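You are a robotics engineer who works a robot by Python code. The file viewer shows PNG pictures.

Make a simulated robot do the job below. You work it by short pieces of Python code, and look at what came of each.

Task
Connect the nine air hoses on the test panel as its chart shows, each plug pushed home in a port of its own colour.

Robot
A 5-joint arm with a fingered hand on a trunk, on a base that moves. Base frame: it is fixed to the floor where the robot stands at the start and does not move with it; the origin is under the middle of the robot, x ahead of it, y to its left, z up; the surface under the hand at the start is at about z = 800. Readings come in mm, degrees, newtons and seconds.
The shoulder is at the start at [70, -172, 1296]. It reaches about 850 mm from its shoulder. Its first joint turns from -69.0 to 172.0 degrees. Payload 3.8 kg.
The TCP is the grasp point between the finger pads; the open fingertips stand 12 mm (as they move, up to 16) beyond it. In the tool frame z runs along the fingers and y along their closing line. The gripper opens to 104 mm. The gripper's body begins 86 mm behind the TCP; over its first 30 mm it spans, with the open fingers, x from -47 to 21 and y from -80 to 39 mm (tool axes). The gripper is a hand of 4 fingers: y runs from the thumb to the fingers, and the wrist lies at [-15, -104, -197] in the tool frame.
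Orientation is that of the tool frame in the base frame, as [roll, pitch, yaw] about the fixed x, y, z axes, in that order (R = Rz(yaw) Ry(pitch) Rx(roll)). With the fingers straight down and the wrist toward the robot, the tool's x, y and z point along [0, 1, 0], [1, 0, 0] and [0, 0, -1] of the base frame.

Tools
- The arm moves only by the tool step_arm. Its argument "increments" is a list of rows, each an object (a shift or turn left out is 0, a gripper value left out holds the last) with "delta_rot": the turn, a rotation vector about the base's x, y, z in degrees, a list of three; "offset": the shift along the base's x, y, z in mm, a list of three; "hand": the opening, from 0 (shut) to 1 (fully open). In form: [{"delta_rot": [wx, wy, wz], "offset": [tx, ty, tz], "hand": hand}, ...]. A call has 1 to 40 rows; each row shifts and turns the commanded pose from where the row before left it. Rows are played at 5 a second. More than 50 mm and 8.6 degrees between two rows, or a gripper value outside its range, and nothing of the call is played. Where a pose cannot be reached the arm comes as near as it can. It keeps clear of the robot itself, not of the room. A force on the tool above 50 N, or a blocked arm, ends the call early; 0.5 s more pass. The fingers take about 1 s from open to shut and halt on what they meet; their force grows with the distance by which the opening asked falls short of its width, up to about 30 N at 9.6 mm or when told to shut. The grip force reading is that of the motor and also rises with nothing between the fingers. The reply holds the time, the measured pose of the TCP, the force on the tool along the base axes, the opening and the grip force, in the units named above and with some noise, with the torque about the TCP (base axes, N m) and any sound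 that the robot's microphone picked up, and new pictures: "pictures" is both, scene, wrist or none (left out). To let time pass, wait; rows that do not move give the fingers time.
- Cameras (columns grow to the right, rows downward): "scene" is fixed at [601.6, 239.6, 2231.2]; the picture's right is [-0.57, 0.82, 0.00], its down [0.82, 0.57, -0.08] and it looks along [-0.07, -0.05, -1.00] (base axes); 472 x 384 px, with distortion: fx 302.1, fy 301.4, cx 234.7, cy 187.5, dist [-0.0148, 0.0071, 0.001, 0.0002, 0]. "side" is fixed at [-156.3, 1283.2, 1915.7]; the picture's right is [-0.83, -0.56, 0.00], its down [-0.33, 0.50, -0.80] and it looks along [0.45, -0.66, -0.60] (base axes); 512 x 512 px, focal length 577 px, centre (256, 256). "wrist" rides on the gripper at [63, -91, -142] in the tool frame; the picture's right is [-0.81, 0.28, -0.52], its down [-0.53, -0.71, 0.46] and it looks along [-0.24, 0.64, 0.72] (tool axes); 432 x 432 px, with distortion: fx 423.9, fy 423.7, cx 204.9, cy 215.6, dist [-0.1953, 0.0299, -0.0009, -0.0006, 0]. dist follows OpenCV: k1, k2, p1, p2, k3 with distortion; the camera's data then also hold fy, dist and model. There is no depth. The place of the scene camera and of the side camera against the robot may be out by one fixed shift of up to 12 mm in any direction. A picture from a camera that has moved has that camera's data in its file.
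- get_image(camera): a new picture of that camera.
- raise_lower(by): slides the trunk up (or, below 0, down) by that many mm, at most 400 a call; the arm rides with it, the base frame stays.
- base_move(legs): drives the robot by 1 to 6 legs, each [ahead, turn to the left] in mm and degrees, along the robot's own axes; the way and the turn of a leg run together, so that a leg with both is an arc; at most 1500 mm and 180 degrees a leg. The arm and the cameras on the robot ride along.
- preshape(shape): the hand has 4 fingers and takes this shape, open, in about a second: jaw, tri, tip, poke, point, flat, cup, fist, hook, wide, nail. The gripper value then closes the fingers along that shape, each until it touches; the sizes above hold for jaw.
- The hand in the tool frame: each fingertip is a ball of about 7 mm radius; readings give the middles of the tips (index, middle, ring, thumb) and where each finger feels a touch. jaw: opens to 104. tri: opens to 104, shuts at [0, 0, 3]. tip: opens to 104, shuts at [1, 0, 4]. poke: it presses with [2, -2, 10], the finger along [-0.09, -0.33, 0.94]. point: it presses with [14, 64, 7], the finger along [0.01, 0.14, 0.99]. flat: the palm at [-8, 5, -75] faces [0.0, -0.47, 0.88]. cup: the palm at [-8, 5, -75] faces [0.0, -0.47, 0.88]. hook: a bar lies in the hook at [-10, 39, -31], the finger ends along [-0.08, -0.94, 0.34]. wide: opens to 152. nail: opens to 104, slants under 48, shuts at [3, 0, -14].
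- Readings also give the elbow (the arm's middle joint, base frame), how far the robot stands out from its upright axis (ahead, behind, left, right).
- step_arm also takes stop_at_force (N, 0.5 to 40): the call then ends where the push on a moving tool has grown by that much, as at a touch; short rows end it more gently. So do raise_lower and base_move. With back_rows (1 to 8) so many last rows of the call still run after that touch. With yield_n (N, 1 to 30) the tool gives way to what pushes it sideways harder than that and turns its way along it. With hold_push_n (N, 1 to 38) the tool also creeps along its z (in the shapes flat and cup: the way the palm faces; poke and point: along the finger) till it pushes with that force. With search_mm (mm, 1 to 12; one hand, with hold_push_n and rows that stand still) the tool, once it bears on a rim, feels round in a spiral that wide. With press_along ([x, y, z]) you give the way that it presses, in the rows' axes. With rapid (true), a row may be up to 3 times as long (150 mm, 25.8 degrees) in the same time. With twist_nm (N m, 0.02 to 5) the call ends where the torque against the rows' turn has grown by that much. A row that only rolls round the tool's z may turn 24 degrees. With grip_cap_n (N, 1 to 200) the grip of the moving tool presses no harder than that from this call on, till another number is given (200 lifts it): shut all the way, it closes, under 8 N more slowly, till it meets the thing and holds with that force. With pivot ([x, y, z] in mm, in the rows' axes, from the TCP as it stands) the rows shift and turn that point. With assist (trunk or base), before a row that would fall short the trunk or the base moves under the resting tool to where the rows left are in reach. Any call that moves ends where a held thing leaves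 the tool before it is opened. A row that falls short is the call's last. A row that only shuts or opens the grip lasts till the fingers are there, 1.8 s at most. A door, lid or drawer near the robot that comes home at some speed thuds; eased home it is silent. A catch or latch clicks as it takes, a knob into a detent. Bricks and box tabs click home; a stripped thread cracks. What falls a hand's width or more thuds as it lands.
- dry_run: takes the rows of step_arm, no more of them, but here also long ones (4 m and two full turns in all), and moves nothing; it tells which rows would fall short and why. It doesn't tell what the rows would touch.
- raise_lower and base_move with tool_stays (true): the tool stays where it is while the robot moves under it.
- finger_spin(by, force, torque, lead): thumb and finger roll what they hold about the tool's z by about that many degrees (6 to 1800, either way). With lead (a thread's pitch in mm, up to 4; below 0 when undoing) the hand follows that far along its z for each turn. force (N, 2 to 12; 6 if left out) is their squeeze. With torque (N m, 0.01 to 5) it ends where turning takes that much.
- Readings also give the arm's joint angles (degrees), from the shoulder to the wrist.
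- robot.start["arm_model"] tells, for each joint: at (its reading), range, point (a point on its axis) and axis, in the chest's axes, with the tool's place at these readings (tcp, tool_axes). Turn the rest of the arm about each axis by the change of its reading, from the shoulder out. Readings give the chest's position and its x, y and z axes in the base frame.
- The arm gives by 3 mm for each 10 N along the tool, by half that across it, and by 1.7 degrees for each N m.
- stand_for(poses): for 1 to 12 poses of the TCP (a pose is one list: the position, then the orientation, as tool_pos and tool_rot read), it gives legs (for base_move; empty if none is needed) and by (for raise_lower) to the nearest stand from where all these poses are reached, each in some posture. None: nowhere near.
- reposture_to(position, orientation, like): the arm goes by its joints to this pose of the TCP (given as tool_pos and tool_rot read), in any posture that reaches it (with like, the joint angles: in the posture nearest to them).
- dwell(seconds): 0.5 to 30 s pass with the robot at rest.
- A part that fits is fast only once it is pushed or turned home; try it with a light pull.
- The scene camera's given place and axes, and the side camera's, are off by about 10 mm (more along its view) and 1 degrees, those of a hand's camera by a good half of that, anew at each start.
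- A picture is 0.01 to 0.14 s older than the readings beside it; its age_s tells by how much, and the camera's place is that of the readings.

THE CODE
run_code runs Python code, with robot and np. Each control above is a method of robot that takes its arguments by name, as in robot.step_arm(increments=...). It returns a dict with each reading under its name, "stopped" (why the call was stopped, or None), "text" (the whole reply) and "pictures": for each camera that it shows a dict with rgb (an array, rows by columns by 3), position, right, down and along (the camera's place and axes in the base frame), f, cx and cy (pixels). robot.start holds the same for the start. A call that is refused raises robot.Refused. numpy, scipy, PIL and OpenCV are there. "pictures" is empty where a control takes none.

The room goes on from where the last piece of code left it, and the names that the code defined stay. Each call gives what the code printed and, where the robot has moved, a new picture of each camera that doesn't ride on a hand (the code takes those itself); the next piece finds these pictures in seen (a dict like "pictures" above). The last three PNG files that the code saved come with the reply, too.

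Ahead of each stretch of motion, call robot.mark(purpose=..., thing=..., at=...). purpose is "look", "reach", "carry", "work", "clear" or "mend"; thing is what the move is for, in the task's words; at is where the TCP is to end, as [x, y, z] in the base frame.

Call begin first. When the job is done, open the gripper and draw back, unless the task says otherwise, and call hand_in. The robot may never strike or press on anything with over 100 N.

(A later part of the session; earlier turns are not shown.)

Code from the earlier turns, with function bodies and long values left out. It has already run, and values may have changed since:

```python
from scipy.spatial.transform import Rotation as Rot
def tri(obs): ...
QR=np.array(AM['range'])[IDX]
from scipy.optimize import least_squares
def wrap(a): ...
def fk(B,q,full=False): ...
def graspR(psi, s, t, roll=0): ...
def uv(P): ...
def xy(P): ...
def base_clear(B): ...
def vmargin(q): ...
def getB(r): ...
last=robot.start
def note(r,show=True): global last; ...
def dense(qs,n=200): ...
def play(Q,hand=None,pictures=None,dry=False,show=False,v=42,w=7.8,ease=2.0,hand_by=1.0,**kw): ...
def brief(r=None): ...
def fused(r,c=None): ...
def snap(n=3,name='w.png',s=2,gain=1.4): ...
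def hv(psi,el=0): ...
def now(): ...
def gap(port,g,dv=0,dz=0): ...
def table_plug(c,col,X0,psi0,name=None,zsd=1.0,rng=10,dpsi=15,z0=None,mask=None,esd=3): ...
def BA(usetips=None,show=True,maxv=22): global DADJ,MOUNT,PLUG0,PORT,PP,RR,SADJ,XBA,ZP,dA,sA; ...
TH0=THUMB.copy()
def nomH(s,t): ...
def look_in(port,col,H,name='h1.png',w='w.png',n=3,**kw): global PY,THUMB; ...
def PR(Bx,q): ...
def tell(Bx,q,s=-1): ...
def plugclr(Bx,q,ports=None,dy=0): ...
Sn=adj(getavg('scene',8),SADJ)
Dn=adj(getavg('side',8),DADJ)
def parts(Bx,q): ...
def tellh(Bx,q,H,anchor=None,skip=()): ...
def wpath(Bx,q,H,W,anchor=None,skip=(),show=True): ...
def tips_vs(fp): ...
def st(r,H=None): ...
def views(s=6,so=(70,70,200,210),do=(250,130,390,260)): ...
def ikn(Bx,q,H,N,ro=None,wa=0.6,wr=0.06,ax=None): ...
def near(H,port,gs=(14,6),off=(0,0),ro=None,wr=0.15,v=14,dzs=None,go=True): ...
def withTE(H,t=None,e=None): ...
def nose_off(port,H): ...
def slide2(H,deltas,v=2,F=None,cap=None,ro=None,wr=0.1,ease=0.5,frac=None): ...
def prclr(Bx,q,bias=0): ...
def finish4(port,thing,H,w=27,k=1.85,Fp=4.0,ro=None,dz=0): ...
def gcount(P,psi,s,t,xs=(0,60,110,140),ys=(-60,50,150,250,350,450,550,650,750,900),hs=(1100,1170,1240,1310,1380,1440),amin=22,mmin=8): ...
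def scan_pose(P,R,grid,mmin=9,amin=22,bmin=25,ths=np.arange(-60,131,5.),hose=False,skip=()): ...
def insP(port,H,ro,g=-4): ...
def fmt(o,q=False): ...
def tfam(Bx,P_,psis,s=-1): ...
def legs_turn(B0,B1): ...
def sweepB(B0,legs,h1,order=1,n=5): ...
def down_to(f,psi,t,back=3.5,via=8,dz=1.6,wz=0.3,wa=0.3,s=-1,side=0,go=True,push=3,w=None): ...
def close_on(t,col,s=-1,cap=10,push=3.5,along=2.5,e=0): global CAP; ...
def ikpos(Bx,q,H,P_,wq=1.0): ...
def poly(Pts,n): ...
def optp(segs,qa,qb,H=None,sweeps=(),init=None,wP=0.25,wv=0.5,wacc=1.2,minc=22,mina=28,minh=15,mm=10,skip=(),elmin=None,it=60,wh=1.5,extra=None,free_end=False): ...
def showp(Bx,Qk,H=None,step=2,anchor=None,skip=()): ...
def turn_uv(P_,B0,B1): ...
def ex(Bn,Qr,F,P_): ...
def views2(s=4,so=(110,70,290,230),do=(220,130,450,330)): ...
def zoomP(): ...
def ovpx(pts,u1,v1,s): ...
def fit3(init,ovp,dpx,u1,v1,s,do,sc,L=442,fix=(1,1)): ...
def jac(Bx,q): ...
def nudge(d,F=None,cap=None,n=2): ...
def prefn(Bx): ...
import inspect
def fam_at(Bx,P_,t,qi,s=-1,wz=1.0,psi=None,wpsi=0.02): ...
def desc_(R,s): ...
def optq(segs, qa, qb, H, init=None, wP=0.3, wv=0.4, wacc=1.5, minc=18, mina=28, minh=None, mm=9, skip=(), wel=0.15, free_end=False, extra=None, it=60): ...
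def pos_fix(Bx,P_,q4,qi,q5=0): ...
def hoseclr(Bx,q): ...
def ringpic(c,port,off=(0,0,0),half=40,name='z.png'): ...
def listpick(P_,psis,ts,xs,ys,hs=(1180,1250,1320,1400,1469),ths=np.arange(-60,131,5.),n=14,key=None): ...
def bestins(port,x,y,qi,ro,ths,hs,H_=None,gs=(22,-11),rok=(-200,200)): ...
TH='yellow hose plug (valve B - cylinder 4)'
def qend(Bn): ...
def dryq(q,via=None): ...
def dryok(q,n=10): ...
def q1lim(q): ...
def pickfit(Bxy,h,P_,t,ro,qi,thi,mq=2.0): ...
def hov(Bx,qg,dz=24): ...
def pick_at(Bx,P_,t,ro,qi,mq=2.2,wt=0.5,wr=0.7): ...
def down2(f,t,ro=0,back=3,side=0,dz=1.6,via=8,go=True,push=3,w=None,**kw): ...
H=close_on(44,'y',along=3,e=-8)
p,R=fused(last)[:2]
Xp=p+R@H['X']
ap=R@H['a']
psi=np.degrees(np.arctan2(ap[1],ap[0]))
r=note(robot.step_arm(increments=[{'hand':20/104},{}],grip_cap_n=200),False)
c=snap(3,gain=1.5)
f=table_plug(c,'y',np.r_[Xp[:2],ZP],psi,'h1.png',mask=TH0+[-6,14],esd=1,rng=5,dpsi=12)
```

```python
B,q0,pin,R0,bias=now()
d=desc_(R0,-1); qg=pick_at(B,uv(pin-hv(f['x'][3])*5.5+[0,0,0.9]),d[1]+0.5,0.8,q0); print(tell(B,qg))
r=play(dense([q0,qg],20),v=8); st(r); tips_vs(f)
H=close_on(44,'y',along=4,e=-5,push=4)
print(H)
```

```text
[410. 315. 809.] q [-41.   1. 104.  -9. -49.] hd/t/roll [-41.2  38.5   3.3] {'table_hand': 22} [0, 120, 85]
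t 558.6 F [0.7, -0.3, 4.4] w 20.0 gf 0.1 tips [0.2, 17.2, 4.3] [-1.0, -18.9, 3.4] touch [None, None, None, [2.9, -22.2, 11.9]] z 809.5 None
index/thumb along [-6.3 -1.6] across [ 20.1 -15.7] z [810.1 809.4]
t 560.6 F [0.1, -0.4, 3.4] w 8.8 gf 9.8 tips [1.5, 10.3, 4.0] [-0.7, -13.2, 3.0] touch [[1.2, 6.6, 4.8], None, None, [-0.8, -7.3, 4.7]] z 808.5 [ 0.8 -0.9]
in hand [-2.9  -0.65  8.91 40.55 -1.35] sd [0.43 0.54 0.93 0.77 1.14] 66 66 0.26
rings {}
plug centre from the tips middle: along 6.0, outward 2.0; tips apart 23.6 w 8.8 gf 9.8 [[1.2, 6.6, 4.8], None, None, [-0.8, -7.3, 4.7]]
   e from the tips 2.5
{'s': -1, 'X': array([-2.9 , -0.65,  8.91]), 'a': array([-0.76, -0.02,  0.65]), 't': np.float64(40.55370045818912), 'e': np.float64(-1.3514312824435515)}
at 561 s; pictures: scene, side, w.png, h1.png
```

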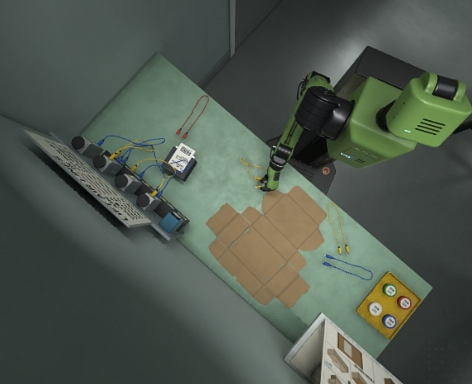

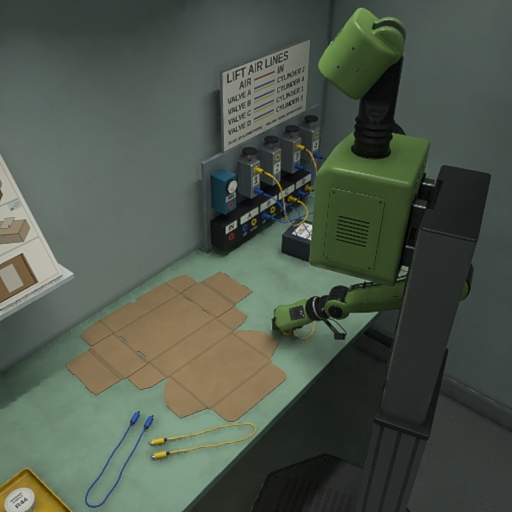

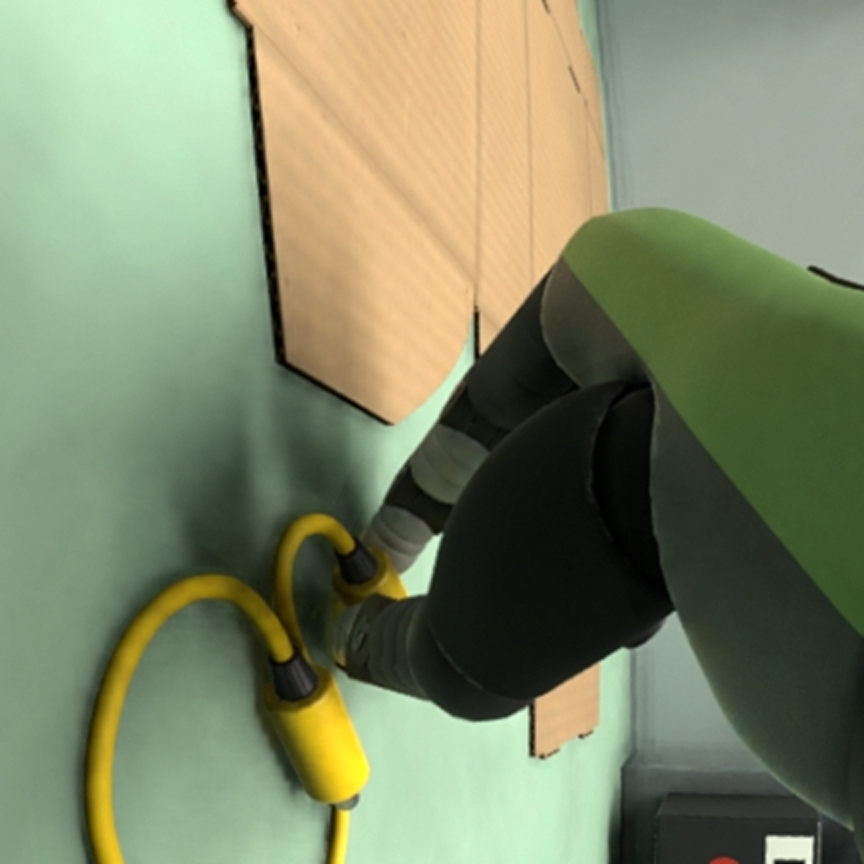

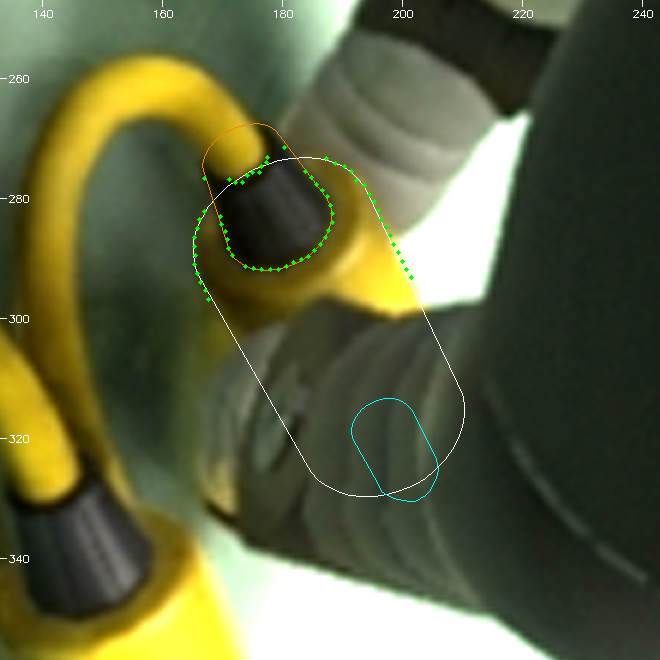

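```python
B,q0,pin,R0,bias=now()
for dd in (15,25,35,45):
    P_=uv(pin)+np.r_[dd*np.cos(np.radians(-45)),dd*np.sin(np.radians(-45)),0.8]
    q=pick_at(B,P_,47,-0.5,q0); print(dd,tell(B,q),parts(B,q)['cam'])
for t in (40,47):
    Ht=withTE(nomH(-1,t),t,-2); Ht['X']=Ht['X']+Ht['a']*5
    a=bestins('By',B[0],B[1],[-45,75,45,55,-5],-10,range(8,40,4),(1140,1170,1200,1230,1260,1290),H_=Ht,rok=(-30,12)); print(t,[(round(o[0]),)+o[1:4] for o in a[:8]])
```

```text
15 [420. 305. 809.] q [-41.   3. 101.  -4. -59.] hd/t/roll [-34.5  47.   -0.5] {'table_hand': 17} [1, 109, 85] [246. 298. 864.]
25 [427. 298. 809.] q [-40.   4. 101.  -4. -57.] hd/t/roll [-34.3  47.   -0.5] {'table_hand': 17} [1, 109, 85] [253. 290. 864.]
35 [434. 291. 809.] q [-39.   6. 101.  -4. -56.] hd/t/roll [-34.2  47.   -0.5] {'table_hand': 17} [1, 109, 85] [260. 283. 864.]
45 [441. 284. 809.] q [-39.   8. 100.  -5. -54.] hd/t/roll [-34.1  47.   -0.5] {'table_hand': 17} [1, 109, 85] [267. 275. 864.]
40 [(23, 20, 1140, array([ 5., -4.])), (22, 16, 1140, array([ 2., -8.])), (22, 24, 1170, array([ 3., -6.])), (20, 20, 1170, array([ 1., -8.])), (20, 12, 1140, array([ -3., -13.])), (20, 28, 1200, array([-1., -8.])), (19, 24, 1200, array([ -1., -10.])), (19, 24, 1140, array([ 6., -2.]))]
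47 [(27, 16, 1140, array([ 6., -5.])), (26, 20, 1170, array([ 5., -5.])), (26, 20, 1140, array([ 9., -1.])), (25, 24, 1200, array([ 1., -7.])), (25, 12, 1140, array([  0., -11.])), (24, 16, 1170, array([  1., -10.])), (23, 20, 1200, array([ -1., -11.])), (22, 24, 1230, array([ -4., -14.]))]
at 561 s; pictures: none, as the robot has not moved
```

```python
robot.mark(purpose='mend',thing=TH,at=[float(v) for v in xy([420,305,808]).round(0)])
P_=uv(pin)+np.r_[15*np.cos(np.radians(-45)),15*np.sin(np.radians(-45)),0.9]; q=pick_at(B,P_,47,-0.7,q0)
r=play(dense([q0,q],30),v=14,grip_cap_n=10); st(r)
r=note(robot.step_arm(increments=[{'hand':17.5/104},{},{}],hold_push_n=3.5,press_along=[0,0,-1],grip_cap_n=200),False); st(r)
c=snap(3,gain=1.5); p,R=fused(last)[:2]; Xp=p+R@H['X']; ap=R@H['a']; psi=np.degrees(np.arctan2(ap[1],ap[0]))
f=table_plug(c,'y',np.r_[Xp[:2],ZP],psi,'h1.png',mask=TH0+[-6,10],esd=1,rng=5,dpsi=12)
tips_vs(f)
```

```text
t 561.6 F [-0.6, 0.5, 3.3] w 8.7 gf 9.8 tips [1.0, 11.5, 4.8] [0.5, -12.1, 3.2] touch [[1.7, 6.7, 4.7], None, None, [0.6, -7.1, 3.8]] z 810.1 None
t 563.3 F [-0.7, -0.2, 2.1] w 19.4 gf 0.1 tips [0.4, 16.2, 3.0] [-1.0, -15.9, 3.1] touch [[4.0, 16.7, 11.5], None, None, None] z 808.3 None
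on bench [422.83 300.18 807.13] [-51.05  -0.05] sd [1.92 0.3  0.73 1.26 0.73] 63 64 0.32
index/thumb along [-10.3  -0.2] across [ 16.  -14.5] z [808.5 809.8]
at 563 s; pictures: scene, side, w.png, h1.png
```

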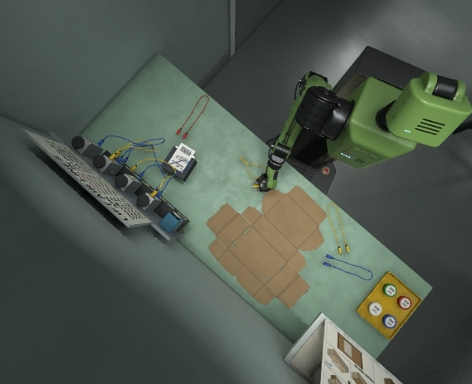

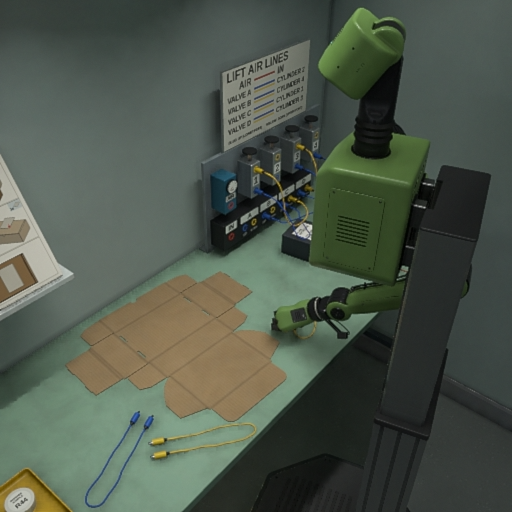

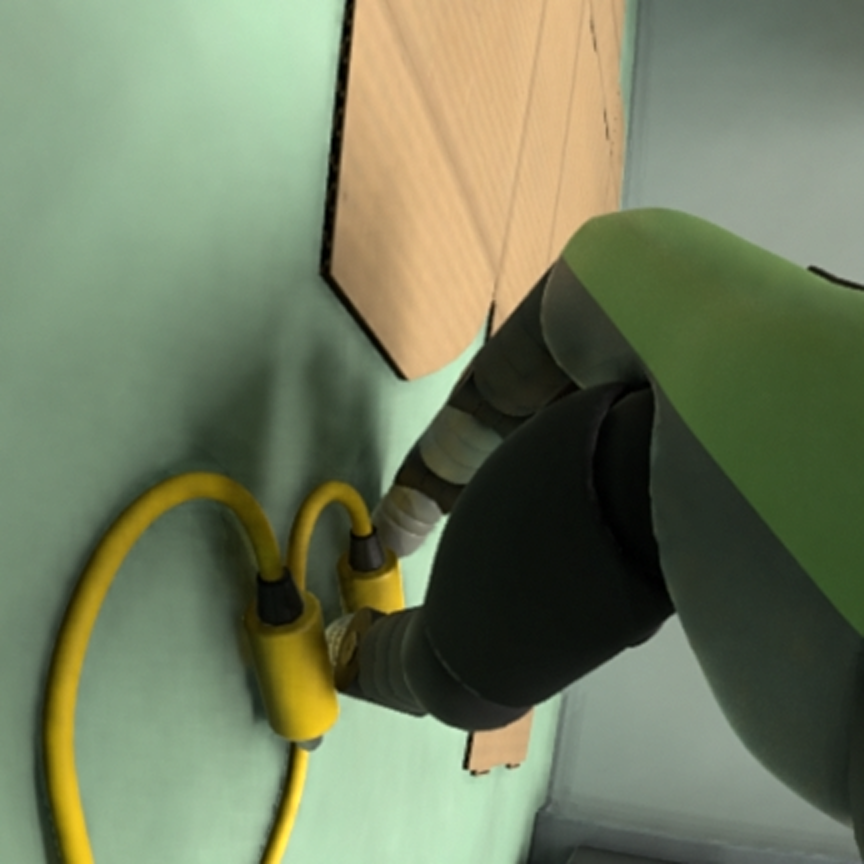

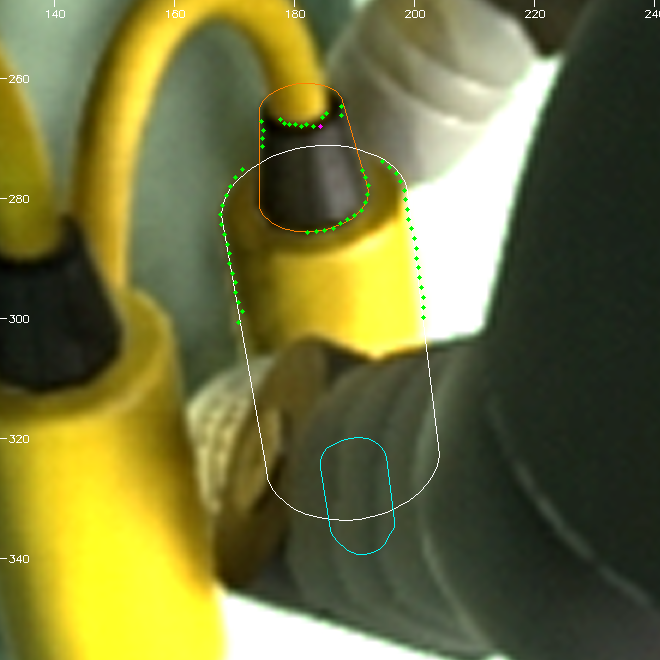

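```python
H=close_on(47,'y',along=5,e=-5,push=4.5)
print(H)
```

```text
t 565.1 F [0.7, 0.3, 5.7] w 11.5 gf 10.0 tips [1.6, 12.9, 3.5] [-0.4, -10.3, 2.1] touch [[2.8, 10.9, 6.9], None, None, [-0.3, -5.5, 3.9]] z 808.7 [ 2.2 -0.3]
in hand [-1.7   1.67  8.28 47.68 -8.46] sd [0.48 0.55 0.98 0.92 1.34] 50 53 0.38
rings {}
plug centre from the tips middle: along 5.5, outward 2.0; tips apart 23.3 w 11.5 gf 10.0 [[2.8, 10.9, 6.9], None, None, [-0.3, -5.5, 3.9]]
   e from the tips 0.8
{'s': -1, 'X': array([-1.7 ,  1.67,  8.28]), 'a': array([-0.67, -0.15,  0.73]), 't': np.float64(47.68003328179025), 'e': np.float64(-8.455145007300132)}
at 565 s; pictures: scene, side, w.png, h1.png
```

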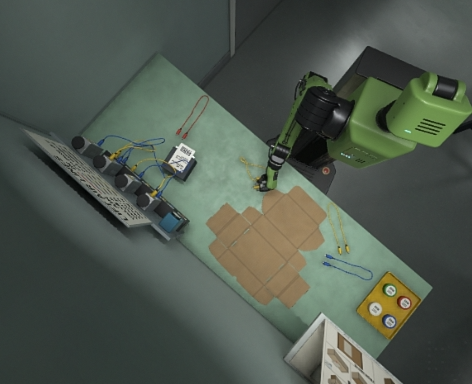

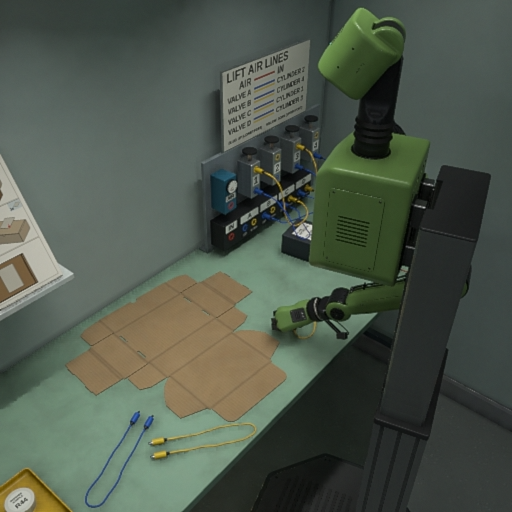

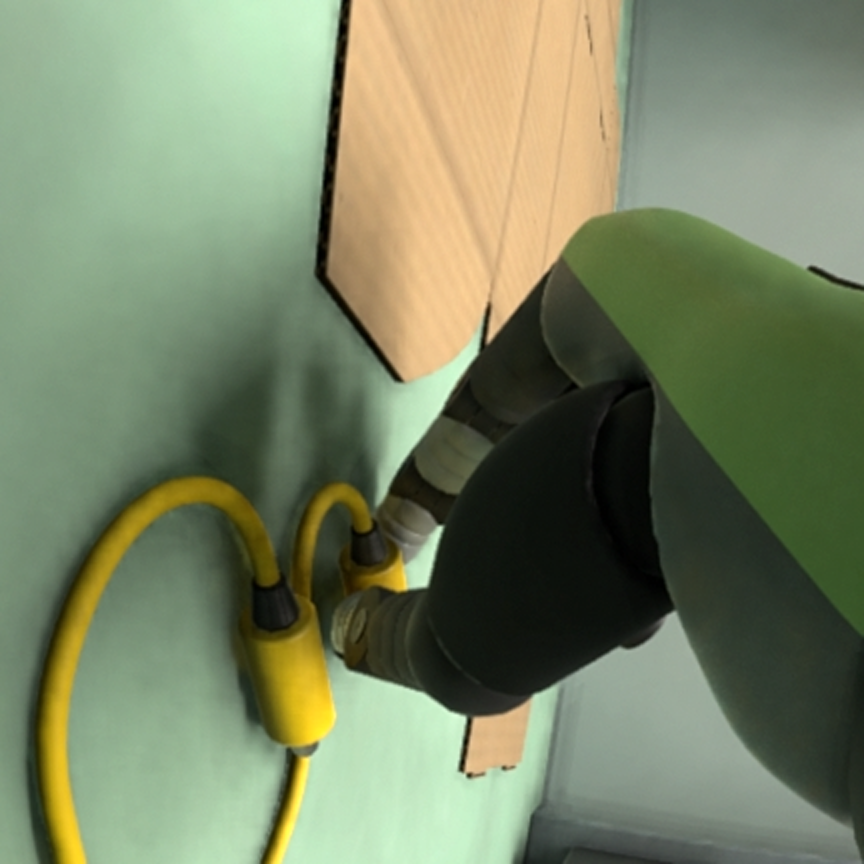

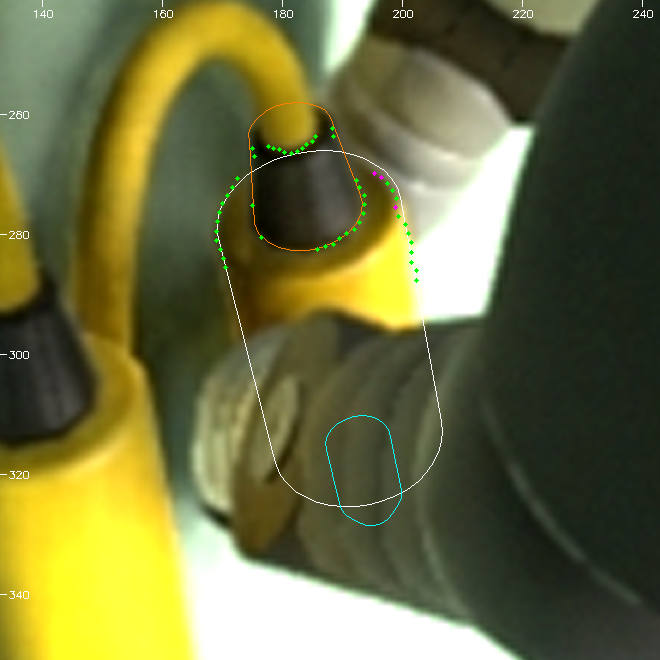

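```python
B,q0,pin,R0,bias=now()
for e in (-8,-4):
  Ht=withTE(H,47.7,e)
  for th,h in ((10.7,1120),(10.7,1150),(16,1170),(20,1200),(24,1215),(28,1240)):
    Bx=np.r_[B[:2],th,h]; s=''
    for g in (22,-11):
        q=ikn(Bx,np.array([-45,85,45,60,5.]),Ht,gap('By',g),-10,wr=0.01); print(e,th,h,g,tellh(Bx,q,Ht),round(float(vmargin(q[None])[0])),'base',np.round(base_clear(Bx[None])),plugclr(Bx,q) if g<0 else '')
```

```text
-8 10.7 1120 22 [699. -72. 870.] hd 0 el 0 roll -6 q [-39.  97.  48.  69.   9.] [17, 121, -11] {'printer_hand': 17} 27 base [120.] 
-8 10.7 1120 -11 [732. -72. 870.] hd -0 el 0 roll -17 q [-44. 103.  51.  59.   8.] [-11, 90, -1] {'manifold_hand': 19} 22 base [120.] {'Bb': 7.4, 'Cb': 21.5, 'face': 5.7}
-8 10.7 1150 22 [699. -72. 870.] hd -0 el 0 roll -11 q [-43.  97.  52.  62.   5.] [15, 121, -12] {'printer_hand': 15} 23 base [134.] 
-8 10.7 1150 -11 [732. -72. 870.] hd -0 el 0 roll -22 q [-47. 104.  55.  51.   5.] [-11, 89, 9] {'manifold_hand': 19, 'printer_hand': 28} 19 base [134.] {'Bb': 6.4, 'Cb': 22.7, 'face': 5.7}
-8 16 1170 22 [699. -72. 870.] hd 0 el -0 roll -7 q [-42.  90.  43.  69.   4.] [17, 121, -12] {'printer_hand': 17} 24 base [121.] 
-8 16 1170 -11 [732. -72. 870.] hd -0 el 0 roll -17 q [-46.  95.  47.  58.   3.] [-11, 91, 0] {'manifold_hand': 19} 20 base [121.] {'Bb': 7.4, 'Cb': 21.6, 'face': 5.7}
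-8 20 1200 22 [699. -72. 870.] hd 0 el -0 roll -9 q [-44.  85.  39.  70.   1.] [16, 121, -13] {'printer_hand': 16} 22 base [111.] 
-8 20 1200 -11 [732. -72. 870.] hd -0 el 0 roll -18 q [-48.  90.  44.  58.   0.] [-11, 91, 2] {'manifold_hand': 19} 18 base [111.] {'Bb': 7.3, 'Cb': 21.8, 'face': 5.7}
-8 24 1215 22 [699. -72. 870.] hd 0 el -0 roll -9 q [-44.  80.  32.  73.  -1.] [16, 121, -13] {'printer_hand': 16} 22 base [101.] 
-8 24 1215 -11 [732. -72. 870.] hd -0 el -0 roll -18 q [-48.  85.  38.  62.  -2.] [-11, 91, 0] {'manifold_hand': 19} 18 base [101.] {'Bb': 7.3, 'Cb': 21.7, 'face': 5.7}
-8 28 1240 22 [699. -72. 870.] hd 0 el -0 roll -12 q [-45.  76.  28.  73.  -4.] [14, 121, -11] {'printer_hand': 14} 21 base [91.] 
-8 28 1240 -11 [732. -72. 870.] hd -0 el -0 roll -20 q [-49.  81.  35.  61.  -5.] [-11, 90, 5] {'manifold_hand': 19, 'printer_hand': 29} 17 base [91.] {'Bb': 6.9, 'Cb': 22.3, 'face': 5.7}
-4 10.7 1120 22 [699. -72. 870.] hd 0 el 0 roll -2 q [-36.  94.  49.  68.  13.] [20, 125, -11] {'printer_hand': 20} 30 base [120.] 
-4 10.7 1120 -11 [732. -72. 870.] hd 0 el 0 roll -13 q [-41. 101.  52.  57.  11.] [-11, 98, -5] {'manifold_hand': 17} 25 base [120.] {'Bb': 6.3, 'Cb': 20.9, 'face': 7.1}
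-4 10.7 1150 22 [699. -72. 870.] hd 0 el 0 roll -7 q [-40.  94.  52.  61.   9.] [17, 126, -15] {'printer_hand': 17} 26 base [134.] 
-4 10.7 1150 -11 [732. -72. 870.] hd -0 el 0 roll -18 q [-45. 101.  56.  49.   7.] [-11, 98, 4] {'manifold_hand': 17, 'printer_hand': 29} 21 base [134.] {'Bb': 4.5, 'Cb': 22.0, 'face': 7.1}
-4 16 1170 22 [699. -72. 870.] hd 0 el -0 roll -2 q [-39.  87.  42.  70.   8.] [19, 125, -12] {'printer_hand': 19} 27 base [121.] 
-4 16 1170 -11 [732. -72. 870.] hd -0 el 0 roll -13 q [-43.  93.  48.  58.   6.] [-11, 98, -4] {'manifold_hand': 17} 23 base [121.] {'Bb': 6.2, 'Cb': 20.9, 'face': 7.1}
-4 20 1200 22 [699. -72. 870.] hd 0 el -0 roll -4 q [-40.  82.  37.  71.   4.] [18, 125, -14] {'printer_hand': 18} 26 base [111.] 
-4 20 1200 -11 [732. -72. 870.] hd -0 el 0 roll -14 q [-44.  88.  43.  59.   3.] [-11, 99, -3] {'manifold_hand': 17} 22 base [111.] {'Bb': 6.1, 'Cb': 21.1, 'face': 7.1}
-4 24 1215 22 [699. -72. 870.] hd 0 el -0 roll -4 q [-40.  78.  31.  74.   3.] [18, 125, -14] {'printer_hand': 18} 26 base [101.] 
-4 24 1215 -11 [732. -72. 870.] hd -0 el -0 roll -13 q [-44.  83.  37.  63.   1.] [-11, 98, -5] {'manifold_hand': 17} 22 base [101.] {'Bb': 6.2, 'Cb': 20.9, 'face': 7.1}
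-4 28 1240 22 [699. -72. 870.] hd 0 el -0 roll -7 q [-41.  74.  26.  74.  -1.] [17, 126, -15] {'printer_hand': 17} 24 base [91.] 
-4 28 1240 -11 [732. -72. 870.] hd -0 el -0 roll -16 q [-45.  78.  33.  63.  -2.] [-11, 100, 0] {'manifold_hand': 17} 21 base [91.] {'Bb': 5.6, 'Cb': 21.4, 'face': 7.1}
at 565 s; pictures: none, as the robot has not moved
```

```python
B1=np.r_[B[:3],1150]; dz=np.array([0,0,B[3]-B1[3]]); Hp=withTE(H,47.7,-6)
qb=ikn(B1,np.array([-41,95,52,61,7.]),Hp,gap('By',22,0,3),-10,wr=0.02); p,R=fk(B1,qb)[:2]; X1=uv(p+R@Hp['X']); p,R=fk(B,q0)[:2]; X0=uv(p+R@Hp['X'])
TW=(400,270,807)
for Pm in (np.array([540,130,1190.]),):
    s1=poly([X0,X0+[6,-6,35],(460,255,950),(505,190,1080),Pm],14); s2=poly([Pm-dz,(590,40,975),(640,-30,950),(680,-62,905),X1],10)
    init=[q0,[-42,10,112,0,-55],[-35,35,120,30,-35],[-25,60,105,70,-5],[-25,75,80,90,15],[-35,90,60,80,15],qb]
    Qs=optq([(B,s1),(B1,s2)],q0,qb,Hp,init,wP=0.25,it=100,minh=25,minc=25)
    for Bx,Qk in ((B,Qs[0]),(B1,Qs[1])):
        for q in Qk: print(tellh(Bx,q,Hp,TW),round(float(vmargin(q[None])[0])),hoseclr(Bx,q))
```

```text
cost 905
[426. 304. 807.] hd -35 el -1 roll -0 q [-40.   3. 101.  -4. -58.] [1, 108, 85] {'table_hand': 17} L 48 bend 118 az 179 26 {}
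[435. 293. 837.] hd -36 el 1 roll 11 q [-43.   7. 101.  10. -49.] [27, 107, 85] {} L 51 bend 100 az 154 23 {}
[442. 285. 870.] hd -34 el 1 roll 22 q [-45.  12. 100.  22. -39.] [54, 107, 85] {} L 72 bend 87 az 142 21 {}
[448. 275. 901.] hd -29 el 1 roll 32 q [-45.  19.  98.  34. -29.] [65, 108, 85] {} L 99 bend 80 az 139 21 {}
[455. 264. 931.] hd -22 el 1 roll 40 q [-45.  27.  95.  45. -20.] [78, 112, 85] {} L 128 bend 75 az 137 21 {}
[464. 252. 960.] hd -13 el 1 roll 46 q [-44.  34.  92.  55. -11.] [94, 121, 85] {} L 158 bend 73 az 134 22 {}
[474. 238. 988.] hd -4 el 1 roll 50 q [-42.  42.  89.  64.  -3.] [115, 136, 85] {} L 190 bend 73 az 131 24 {}
[ 484.  223. 1017.] hd 5 el 1 roll 53 q [-40.  50.  86.  72.   5.] [141, 130, 85] {} L 224 bend 75 az 128 26 {}
[ 494.  208. 1047.] hd 13 el -0 roll 54 q [-38.  56.  83.  79.  13.] [158, 127, 85] {} L 259 bend 79 az 125 28 {}
[ 503.  192. 1076.] hd 21 el -2 roll 55 q [-36.  63.  80.  85.  19.] [156, 145, 85] {} L 295 bend 83 az 122 30 {}
[ 513.  177. 1106.] hd 27 el -4 roll 54 q [-33.  68.  77.  91.  25.] [172, 177, 85] {} L 331 bend 88 az 120 24 {}
[ 521.  161. 1136.] hd 33 el -6 roll 53 q [-31.  74.  75.  96.  30.] [198, 185, 85] {} L 367 bend 92 az 118 19 {}
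[ 531.  146. 1166.] hd 37 el -8 roll 51 q [-29.  79.  72. 100.  34.] [188, 166, 85] {} L 404 bend 96 az 115 15 {}
[ 542.  129. 1193.] hd 39 el -10 roll 48 q [-27.  83.  69. 104.  37.] [186, 161, 85] {} L 438 bend 99 az 111 11 {}
[542. 129. 942.] hd 39 el -10 roll 48 q [-27.  83.  69. 104.  37.] [25, 48, 24] {'printer_hand': 29, 'label_hand': 25} L 243 bend 96 az 83 11 {}
[556. 106. 958.] hd 38 el -11 roll 45 q [-26.  86.  64. 106.  38.] [51, 82, 31] {} L 274 bend 96 az 79 9 {}
[573.  82. 969.] hd 34 el -12 roll 41 q [-25.  89.  59. 106.  38.] [73, 114, 32] {} L 303 bend 94 az 74 9 {}
[587.  59. 977.] hd 30 el -12 roll 36 q [-25.  91.  54. 106.  36.] [84, 117, 23] {} L 329 bend 90 az 69 9 {}
[602.  31. 975.] hd 24 el -11 roll 31 q [-27.  92.  49. 105.  33.] [82, 124, 15] {} L 352 bend 85 az 62 10 {}
[625.  -4. 962.] hd 15 el -9 roll 24 q [-29.  92.  45.  99.  29.] [71, 135, 5] {} L 381 bend 76 az 51 16 {}
[647. -29. 946.] hd 9 el -7 roll 17 q [-31.  93.  44.  92.  24.] [58, 137, 14] {} L 402 bend 67 az 40 23 {}
[667. -49. 924.] hd 4 el -5 roll 9 q [-34.  94.  45.  83.  19.] [45, 135, 24] {} L 420 bend 60 az 29 32 {}
[685. -62. 899.] hd 1 el -2 roll 0 q [-38.  95.  48.  73.  13.] [36, 130, 6] {} L 433 bend 55 az 16 28 {'3b': (7, 6, [561.0, -166.0, 934.0])}
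[699. -72. 873.] hd 0 el -0 roll -8 q [-41.  96.  52.  62.   7.] [19, 125, -12] {'printer_hand': 19} L 444 bend 52 az 2 25 {'3b': (-12, 6, [561.0, -166.0, 934.0])}
at 565 s; pictures: none, as the robot has not moved
```

```python
Qs=optq([(B,poly([X0,X0+[6,-6,35],(460,255,950),(505,190,1080),(540,130,1200)],14)),(B1,poly([(540,130,950),(590,40,985),(640,-30,955),(680,-62,907),X1],10))],q0,qb,Hp,list(Qs[0])+list(Qs[1][1:]),wP=0.25,it=100,minh=25,minc=32)
for q in Qs[1]: print(tellh(B1,q,Hp,TW),round(float(vmargin(q[None])[0])),parts(B1,q)['cam'])
robot.mark(purpose='carry',thing=TH,at=[float(v) for v in (fk(B1,qb)[0]+xy([30,0,0])).round(0)])
r=play(dense(list(Qs[0][:3]),60),v=22,grip_cap_n=12); brief(); st(r,H)
H2=look_in(None,'y',H,sx=3,st=5,se=6,dts=(0,),rng=3.6)
```

```text
cost 919
[544. 129. 950.] hd 40 el -15 roll 53 q [-24.  82.  68. 104.  47.] [35, 48, 24] {} L 250 bend 99 az 90 11 [494. -51. 932.]
[559. 105. 966.] hd 37 el -16 roll 50 q [-23.  85.  63. 106.  48.] [63, 85, 31] {} L 282 bend 99 az 86 9 [505. -75. 960.]
[576.  78. 977.] hd 32 el -17 roll 45 q [-22.  87.  57. 106.  48.] [85, 118, 32] {} L 313 bend 96 az 81 9 [510. -99. 982.]
[590.  49. 983.] hd 27 el -17 roll 40 q [-23.  89.  52. 106.  46.] [88, 122, 25] {} L 340 bend 91 az 75 9 [ 512. -121.  997.]
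[602.  22. 982.] hd 21 el -16 roll 35 q [-24.  91.  47. 105.  42.] [88, 130, 17] {} L 363 bend 86 az 67 10 [ 511. -141. 1003.]
[622. -13. 970.] hd 12 el -14 roll 28 q [-27.  92.  43. 100.  37.] [78, 141, 11] {} L 389 bend 77 az 57 15 [ 511. -161. 1001.]
[643. -35. 951.] hd 6 el -11 roll 20 q [-30.  92.  42.  93.  30.] [62, 142, 19] {} L 407 bend 68 az 46 22 [ 518. -170.  992.]
[665. -51. 928.] hd 2 el -7 roll 12 q [-33.  93.  44.  84.  23.] [46, 138, 31] {} L 421 bend 60 az 34 31 [ 530. -173.  977.]
[684. -63. 901.] hd 0 el -3 roll 2 q [-37.  95.  47.  73.  15.] [37, 131, 9] {} L 434 bend 54 az 18 29 [ 544. -173.  960.]
[699. -72. 873.] hd 0 el -0 roll -8 q [-41.  96.  52.  62.   7.] [19, 125, -12] {'printer_hand': 19} L 444 bend 52 az 2 25 [ 555. -172.  942.]
t 567.1 tcp uv [434.3 283.7 872.5] B [ 141.5  415.6   10.7 1400.9] q [-44.6  13.   99.2  23.  -37.3] F uv [ 0.6 -0.4  0.5] w 12.3 gf 5.4 bias [0.6 0.2 0.2] [0.  0.2 0.1] stopped None
t 567.1 F [0.6, -0.5, 0.5] w 12.3 gf 5.4 tips [1.6, 12.9, 3.5] [0.1, -10.3, 2.9] touch [[1.5, 8.7, 3.0], None, None, [-0.5, -6.1, 4.4]] z 870.1 [ 0.1 -0.6]
in hand [ -1.81   0.66   7.85  46.54 -11.13] sd [0.39 0.52 0.87 0.8  1.03] 68 68 0.27
rings {}
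plug centre from the tips middle: along 5.2, outward 1.2; tips apart 23.3 w 12.3 gf 5.4 [[1.5, 8.7, 3.0], None, None, [-0.5, -6.1, 4.4]]
   e from the tips 1.5
at 567 s; pictures: scene, side, w.png, h1.png
```

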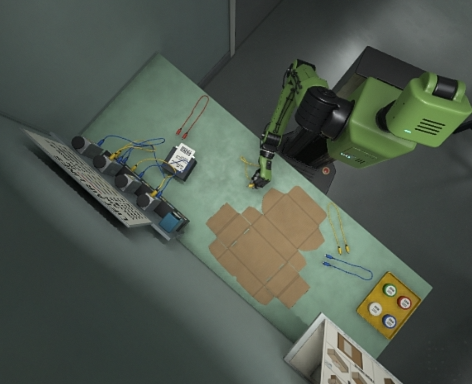

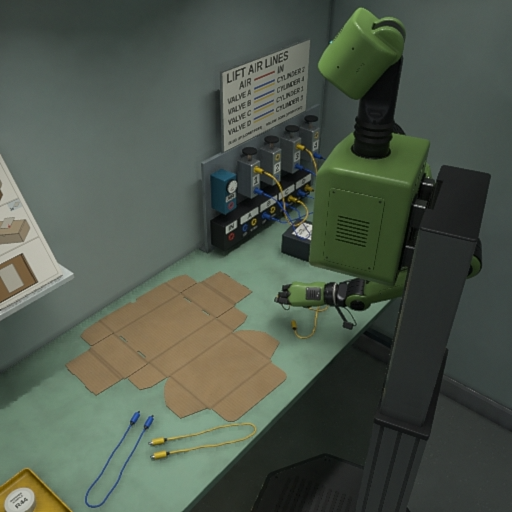

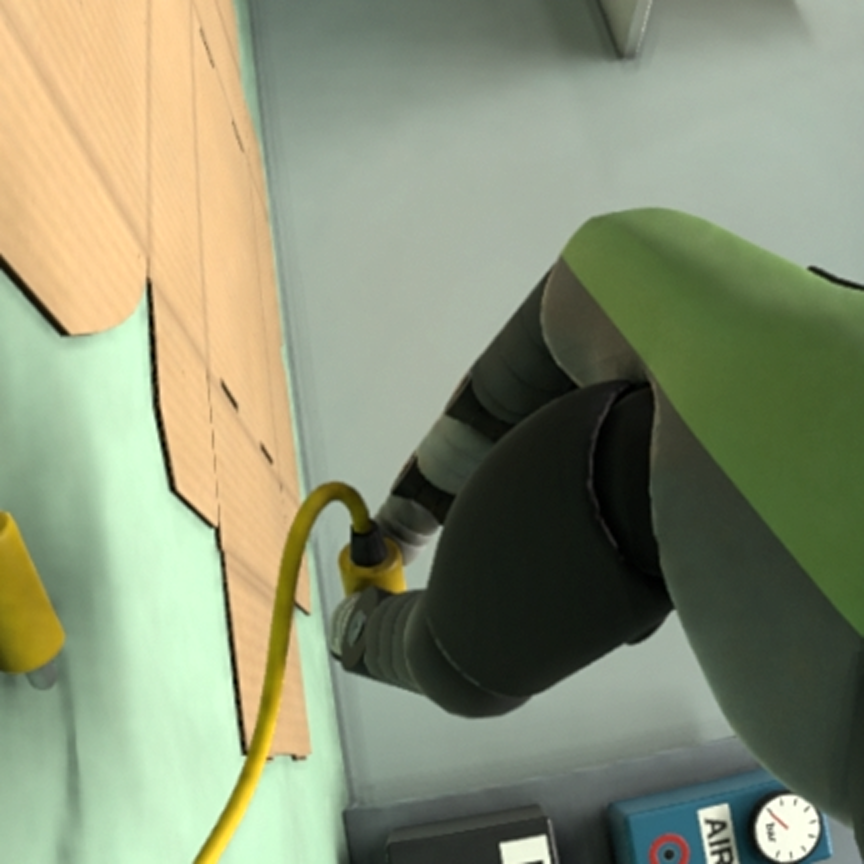

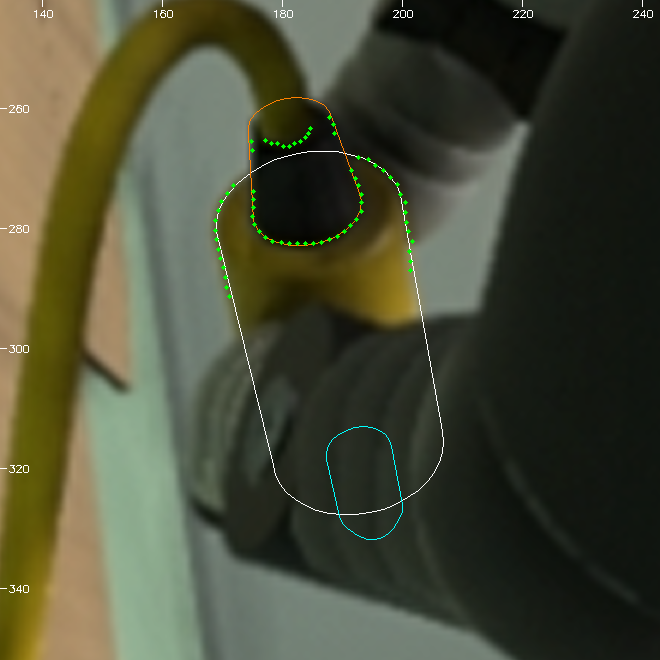

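```python
H=H2; B,q0,pin,R0,bias=now()
r=play(dense([q0]+list(Qs[0][3:]),200),v=30,grip_cap_n=14); brief(); st(r,H)
H2=look_in(None,'y',H,sx=3,st=6,se=8,dts=(0,),rng=3.6)
views2()
```

```text
t 570.7 tcp uv [ 542.6  121.1 1203.1] B [ 141.6  415.5   10.7 1400.9] q [-23.9  81.7  68.2 103.8  47.2] F uv [ 0.6 -0.7 -0.3] w 10.5 gf 6.4 bias [ 0.6 -0.9  0.3] [ 0.  -0.  -0.1] stopped None
t 570.7 F [0.5, -0.8, -0.3] w 10.5 gf 6.4 tips [1.6, 12.9, 3.5] [0.1, -10.3, 2.9] touch [[1.3, 7.3, 4.0], None, None, [1.0, -5.2, 3.9]] z 1201.1 [ 0.7 -0.6]
in hand [-1.56  0.6   8.57 46.54 -8.38] sd [0.44 0.54 0.98 0.72 1.33] 49 50 0.26
rings {}
plug centre from the tips middle: along 5.6, outward 1.9; tips apart 23.3 w 10.5 gf 6.4 [[1.3, 7.3, 4.0], None, None, [1.0, -5.2, 3.9]]
   e from the tips 1.5
at 575 s; pictures: scene, side, h1.png, sd.png, sc.png
```

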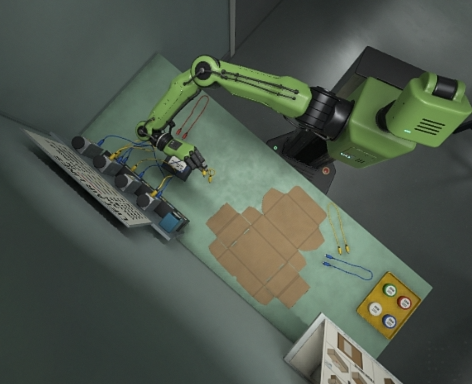

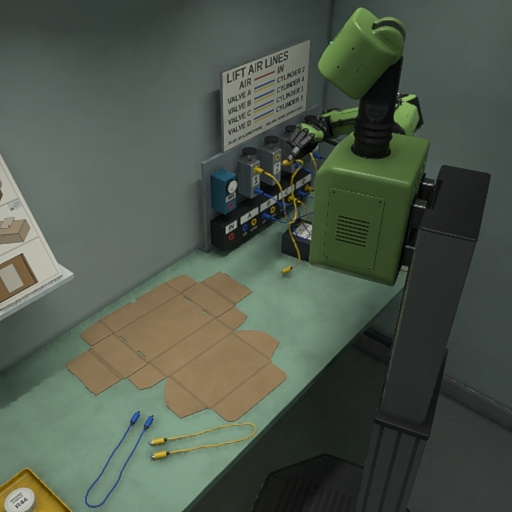

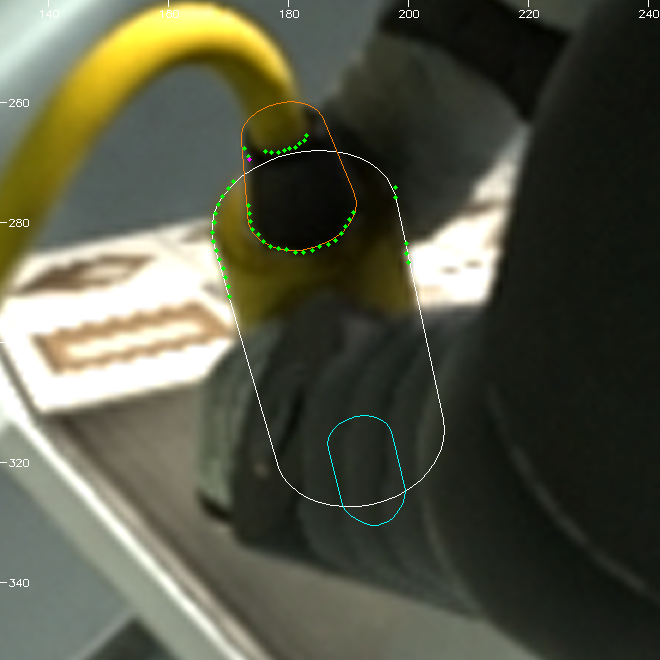

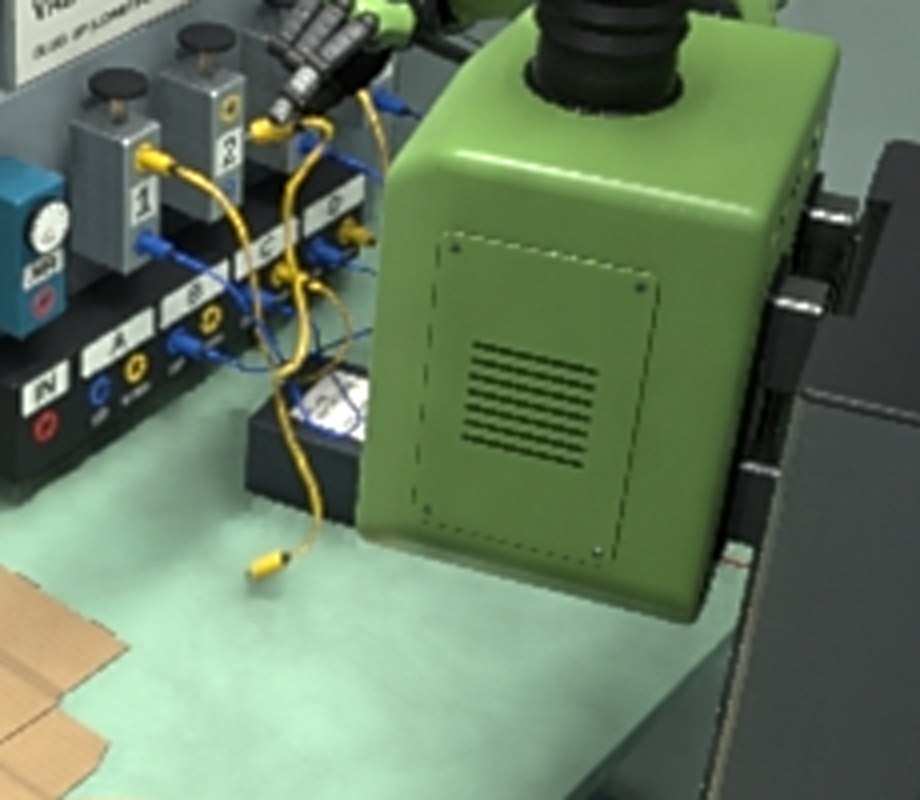

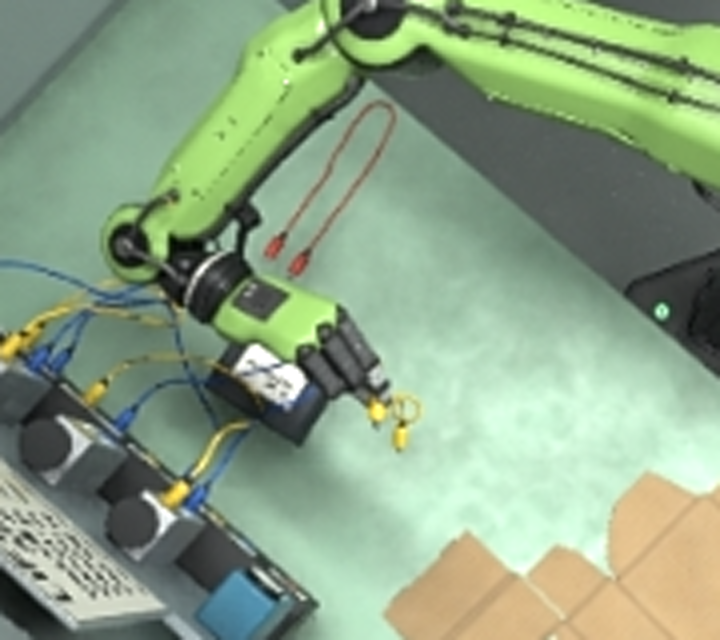

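```python
H=H2
sd_=np.array([265,565])/4+[220,130]; sc_=np.array([401,437])/4+[110,70]
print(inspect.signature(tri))
try: print(uv(tri([(Sn,sc_),(Dn,sd_)])[0]))
except Exception as e: print(e)
Bxy=getB(last)[:2]
for P_ in ((480,130),(450,200),(430,100),(520,200)):
    print(P_)
    for psi in (-40,-20,0,20,40,60):
        o=[]
        for t in (45,55):
            for s_ in scan_pose(xy([*P_,808]),graspR(psi,-1,t),[[*Bxy,h] for h in (1250,1320,1400,1469)],mmin=7,bmin=25):
                if s_[1][1]>q1lim(s_[1])+2: o.append((round(s_[2]),t,s_[0][2:].round(0).tolist(),s_[1].round(0).tolist()))
        o.sort(key=lambda a:-a[0]); print('  ',psi,len(o),o[:2])
```

```text
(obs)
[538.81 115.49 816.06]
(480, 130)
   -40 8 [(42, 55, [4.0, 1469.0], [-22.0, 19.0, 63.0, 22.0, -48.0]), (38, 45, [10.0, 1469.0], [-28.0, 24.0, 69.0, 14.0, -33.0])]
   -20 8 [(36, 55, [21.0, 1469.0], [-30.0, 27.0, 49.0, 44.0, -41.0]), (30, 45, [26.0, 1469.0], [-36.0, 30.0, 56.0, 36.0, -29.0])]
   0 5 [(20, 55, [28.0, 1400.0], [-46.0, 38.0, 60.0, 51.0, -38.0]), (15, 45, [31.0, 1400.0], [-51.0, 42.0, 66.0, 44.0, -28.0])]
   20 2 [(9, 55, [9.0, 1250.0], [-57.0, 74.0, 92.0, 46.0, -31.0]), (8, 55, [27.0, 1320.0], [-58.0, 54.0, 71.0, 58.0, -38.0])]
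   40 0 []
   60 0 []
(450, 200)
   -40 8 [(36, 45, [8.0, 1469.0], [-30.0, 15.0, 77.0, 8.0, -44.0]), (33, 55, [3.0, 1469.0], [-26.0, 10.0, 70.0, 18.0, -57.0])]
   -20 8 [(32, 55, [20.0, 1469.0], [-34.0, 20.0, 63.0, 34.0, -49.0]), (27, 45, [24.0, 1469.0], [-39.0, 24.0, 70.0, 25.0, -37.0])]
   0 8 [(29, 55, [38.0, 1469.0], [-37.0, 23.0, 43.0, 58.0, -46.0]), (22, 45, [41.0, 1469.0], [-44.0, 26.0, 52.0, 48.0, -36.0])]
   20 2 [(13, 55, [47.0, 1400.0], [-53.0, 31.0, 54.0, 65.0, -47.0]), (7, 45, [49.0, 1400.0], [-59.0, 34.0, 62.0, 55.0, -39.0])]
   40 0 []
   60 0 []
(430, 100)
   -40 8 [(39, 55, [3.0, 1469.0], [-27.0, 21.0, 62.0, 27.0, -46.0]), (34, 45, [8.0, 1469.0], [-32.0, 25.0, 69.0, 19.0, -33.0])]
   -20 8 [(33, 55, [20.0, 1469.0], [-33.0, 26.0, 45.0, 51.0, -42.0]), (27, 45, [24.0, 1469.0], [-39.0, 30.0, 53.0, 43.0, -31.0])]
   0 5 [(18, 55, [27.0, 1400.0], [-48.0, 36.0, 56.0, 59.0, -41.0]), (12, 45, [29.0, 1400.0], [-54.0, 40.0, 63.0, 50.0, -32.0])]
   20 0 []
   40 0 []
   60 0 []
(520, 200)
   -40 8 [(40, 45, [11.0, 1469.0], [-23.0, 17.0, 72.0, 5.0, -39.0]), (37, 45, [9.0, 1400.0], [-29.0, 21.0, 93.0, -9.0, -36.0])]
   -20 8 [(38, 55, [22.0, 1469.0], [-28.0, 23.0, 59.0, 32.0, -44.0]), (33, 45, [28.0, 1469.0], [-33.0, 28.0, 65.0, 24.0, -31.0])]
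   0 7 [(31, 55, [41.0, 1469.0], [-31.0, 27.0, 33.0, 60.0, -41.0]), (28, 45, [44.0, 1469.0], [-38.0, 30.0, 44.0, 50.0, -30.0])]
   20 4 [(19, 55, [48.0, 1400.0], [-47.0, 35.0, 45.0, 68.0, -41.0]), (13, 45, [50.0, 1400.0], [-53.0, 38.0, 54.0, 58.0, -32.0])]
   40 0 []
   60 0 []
at 575 s; pictures: none, as the robot has not moved
```

```python
B,q0,pin,R0,bias=now()
def twist_z(Ra,Rb):
    qx=Rot.from_matrix(Rb@Ra.T).as_quat(); return np.degrees(2*np.arctan2(qx[2],qx[3])),np.degrees(2*np.arcsin(min(1,np.hypot(qx[0],qx[1]))))
for P_ in ((530,165,1200),(545,129,1200),(560,170,1170),(560,150,1130)):
  for q1 in (80,60,45,30,15):
    def res_(x):
        q=np.r_[x[0],q1,x[1:]]; p,R=fk(B,q)[:2]; tw,sw_=twist_z(R0,R)
        return np.r_[(uv(p+R@H['X'])-P_),sw_*0.3,(wrap(tw)+60)*0.15,np.maximum(0,9-np.minimum(q-QR[:,0],QR[:,1]-q))*5]
    s=least_squares(res_,[-10,100,60,0]); q=np.r_[s.x[0],q1,s.x[1:]]; print(tellh(B,q,H),'twist/swing',np.round(twist_z(R0,fk(B,q)[1])))
```

```text
[ 530.  165. 1200.] hd 42 el -15 roll 57 q [-24.  80.  75. 101.  48.] [181, 152, 85] {} twist/swing [3. 3.]
[ 532.  168. 1198.] hd 54 el -20 roll 79 q [ -8.  60.  66. 106.  85.] [158, 135, 85] {} twist/swing [ 5. 35.]
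[ 534.  174. 1194.] hd -156 el 65 roll -7 q [-13.  45.  70. 107. -86.] [131, 92, 68] {} twist/swing [260. 119.]
[ 539.  204. 1188.] hd 156 el 21 roll 14 q [   3.   30.   59.  109. -151.] [121, 81, 50] {} twist/swing [125. 113.]
[ 524.  267. 1182.] hd -161 el 32 roll 23 q [   2.   15.   68.  109. -117.] [125, 102, 85] {} twist/swing [180. 101.]
[ 545.  129. 1200.] hd 37 el -16 roll 55 q [-22.  80.  67. 104.  49.] [182, 157, 85] {} twist/swing [-1.  2.]
[ 549.  133. 1197.] hd 61 el -30 roll 64 q [ -5.  60.  56. 107. 103.] [153, 138, 85] {} twist/swing [ 2. 49.]
[ 552.  142. 1191.] hd 174 el 49 roll -12 q [  -7.   45.   60.  108. -109.] [123, 85, 41] {} twist/swing [215. 131.]
[ 562.  190. 1178.] hd 158 el 26 roll 10 q [   7.   30.   51.  111. -144.] [105, 64, 32] {} twist/swing [135. 115.]
[ 539.  265. 1176.] hd -162 el 33 roll 23 q [   4.   15.   63.  111. -117.] [114, 95, 85] {} twist/swing [180. 101.]
[ 560.  170. 1170.] hd 31 el -18 roll 52 q [-26.  80.  77.  90.  45.] [171, 155, 85] {} twist/swing [-6.  2.]
[ 560.  170. 1170.] hd 31 el -3 roll 70 q [-12.  60.  66. 101.  51.] [166, 150, 85] {} twist/swing [-10.  21.]
[ 563.  176. 1165.] hd -46 el 73 roll 9 q [-11.  45.  65. 107. -47.] [115, 86, 65] {} twist/swing [300.  92.]
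[ 566.  191. 1161.] hd -177 el 46 roll 3 q [   0.   30.   56.  108. -114.] [105, 53, 36] {} twist/swing [195. 117.]
[ 558.  263. 1151.] hd -164 el 40 roll 20 q [   5.   15.   57.  109. -118.] [119, 72, 85] {} twist/swing [185. 102.]
[ 560.  150. 1130.] hd 25 el -20 roll 48 q [-32.  80.  75.  86.  40.] [157, 168, 85] {} twist/swing [-11.   6.]
[ 560.  150. 1130.] hd 23 el -6 roll 68 q [-17.  60.  63.  98.  44.] [157, 160, 85] {} twist/swing [-18.  17.]
[ 563.  155. 1124.] hd -23 el 63 roll 16 q [-13.  45.  59. 107. -37.] [74, 65, 47] {} twist/swing [-54.  79.]
[ 566.  171. 1119.] hd 179 el 55 roll -1 q [  -1.   30.   48.  108. -112.] [73, 18, 27] {'printer_arm': 16} twist/swing [208. 118.]
[ 558.  252. 1105.] hd -166 el 49 roll 15 q [   4.   15.   48.  110. -117.] [108, 34, 85] {} twist/swing [195. 104.]
at 575 s; pictures: none, as the robot has not moved
```

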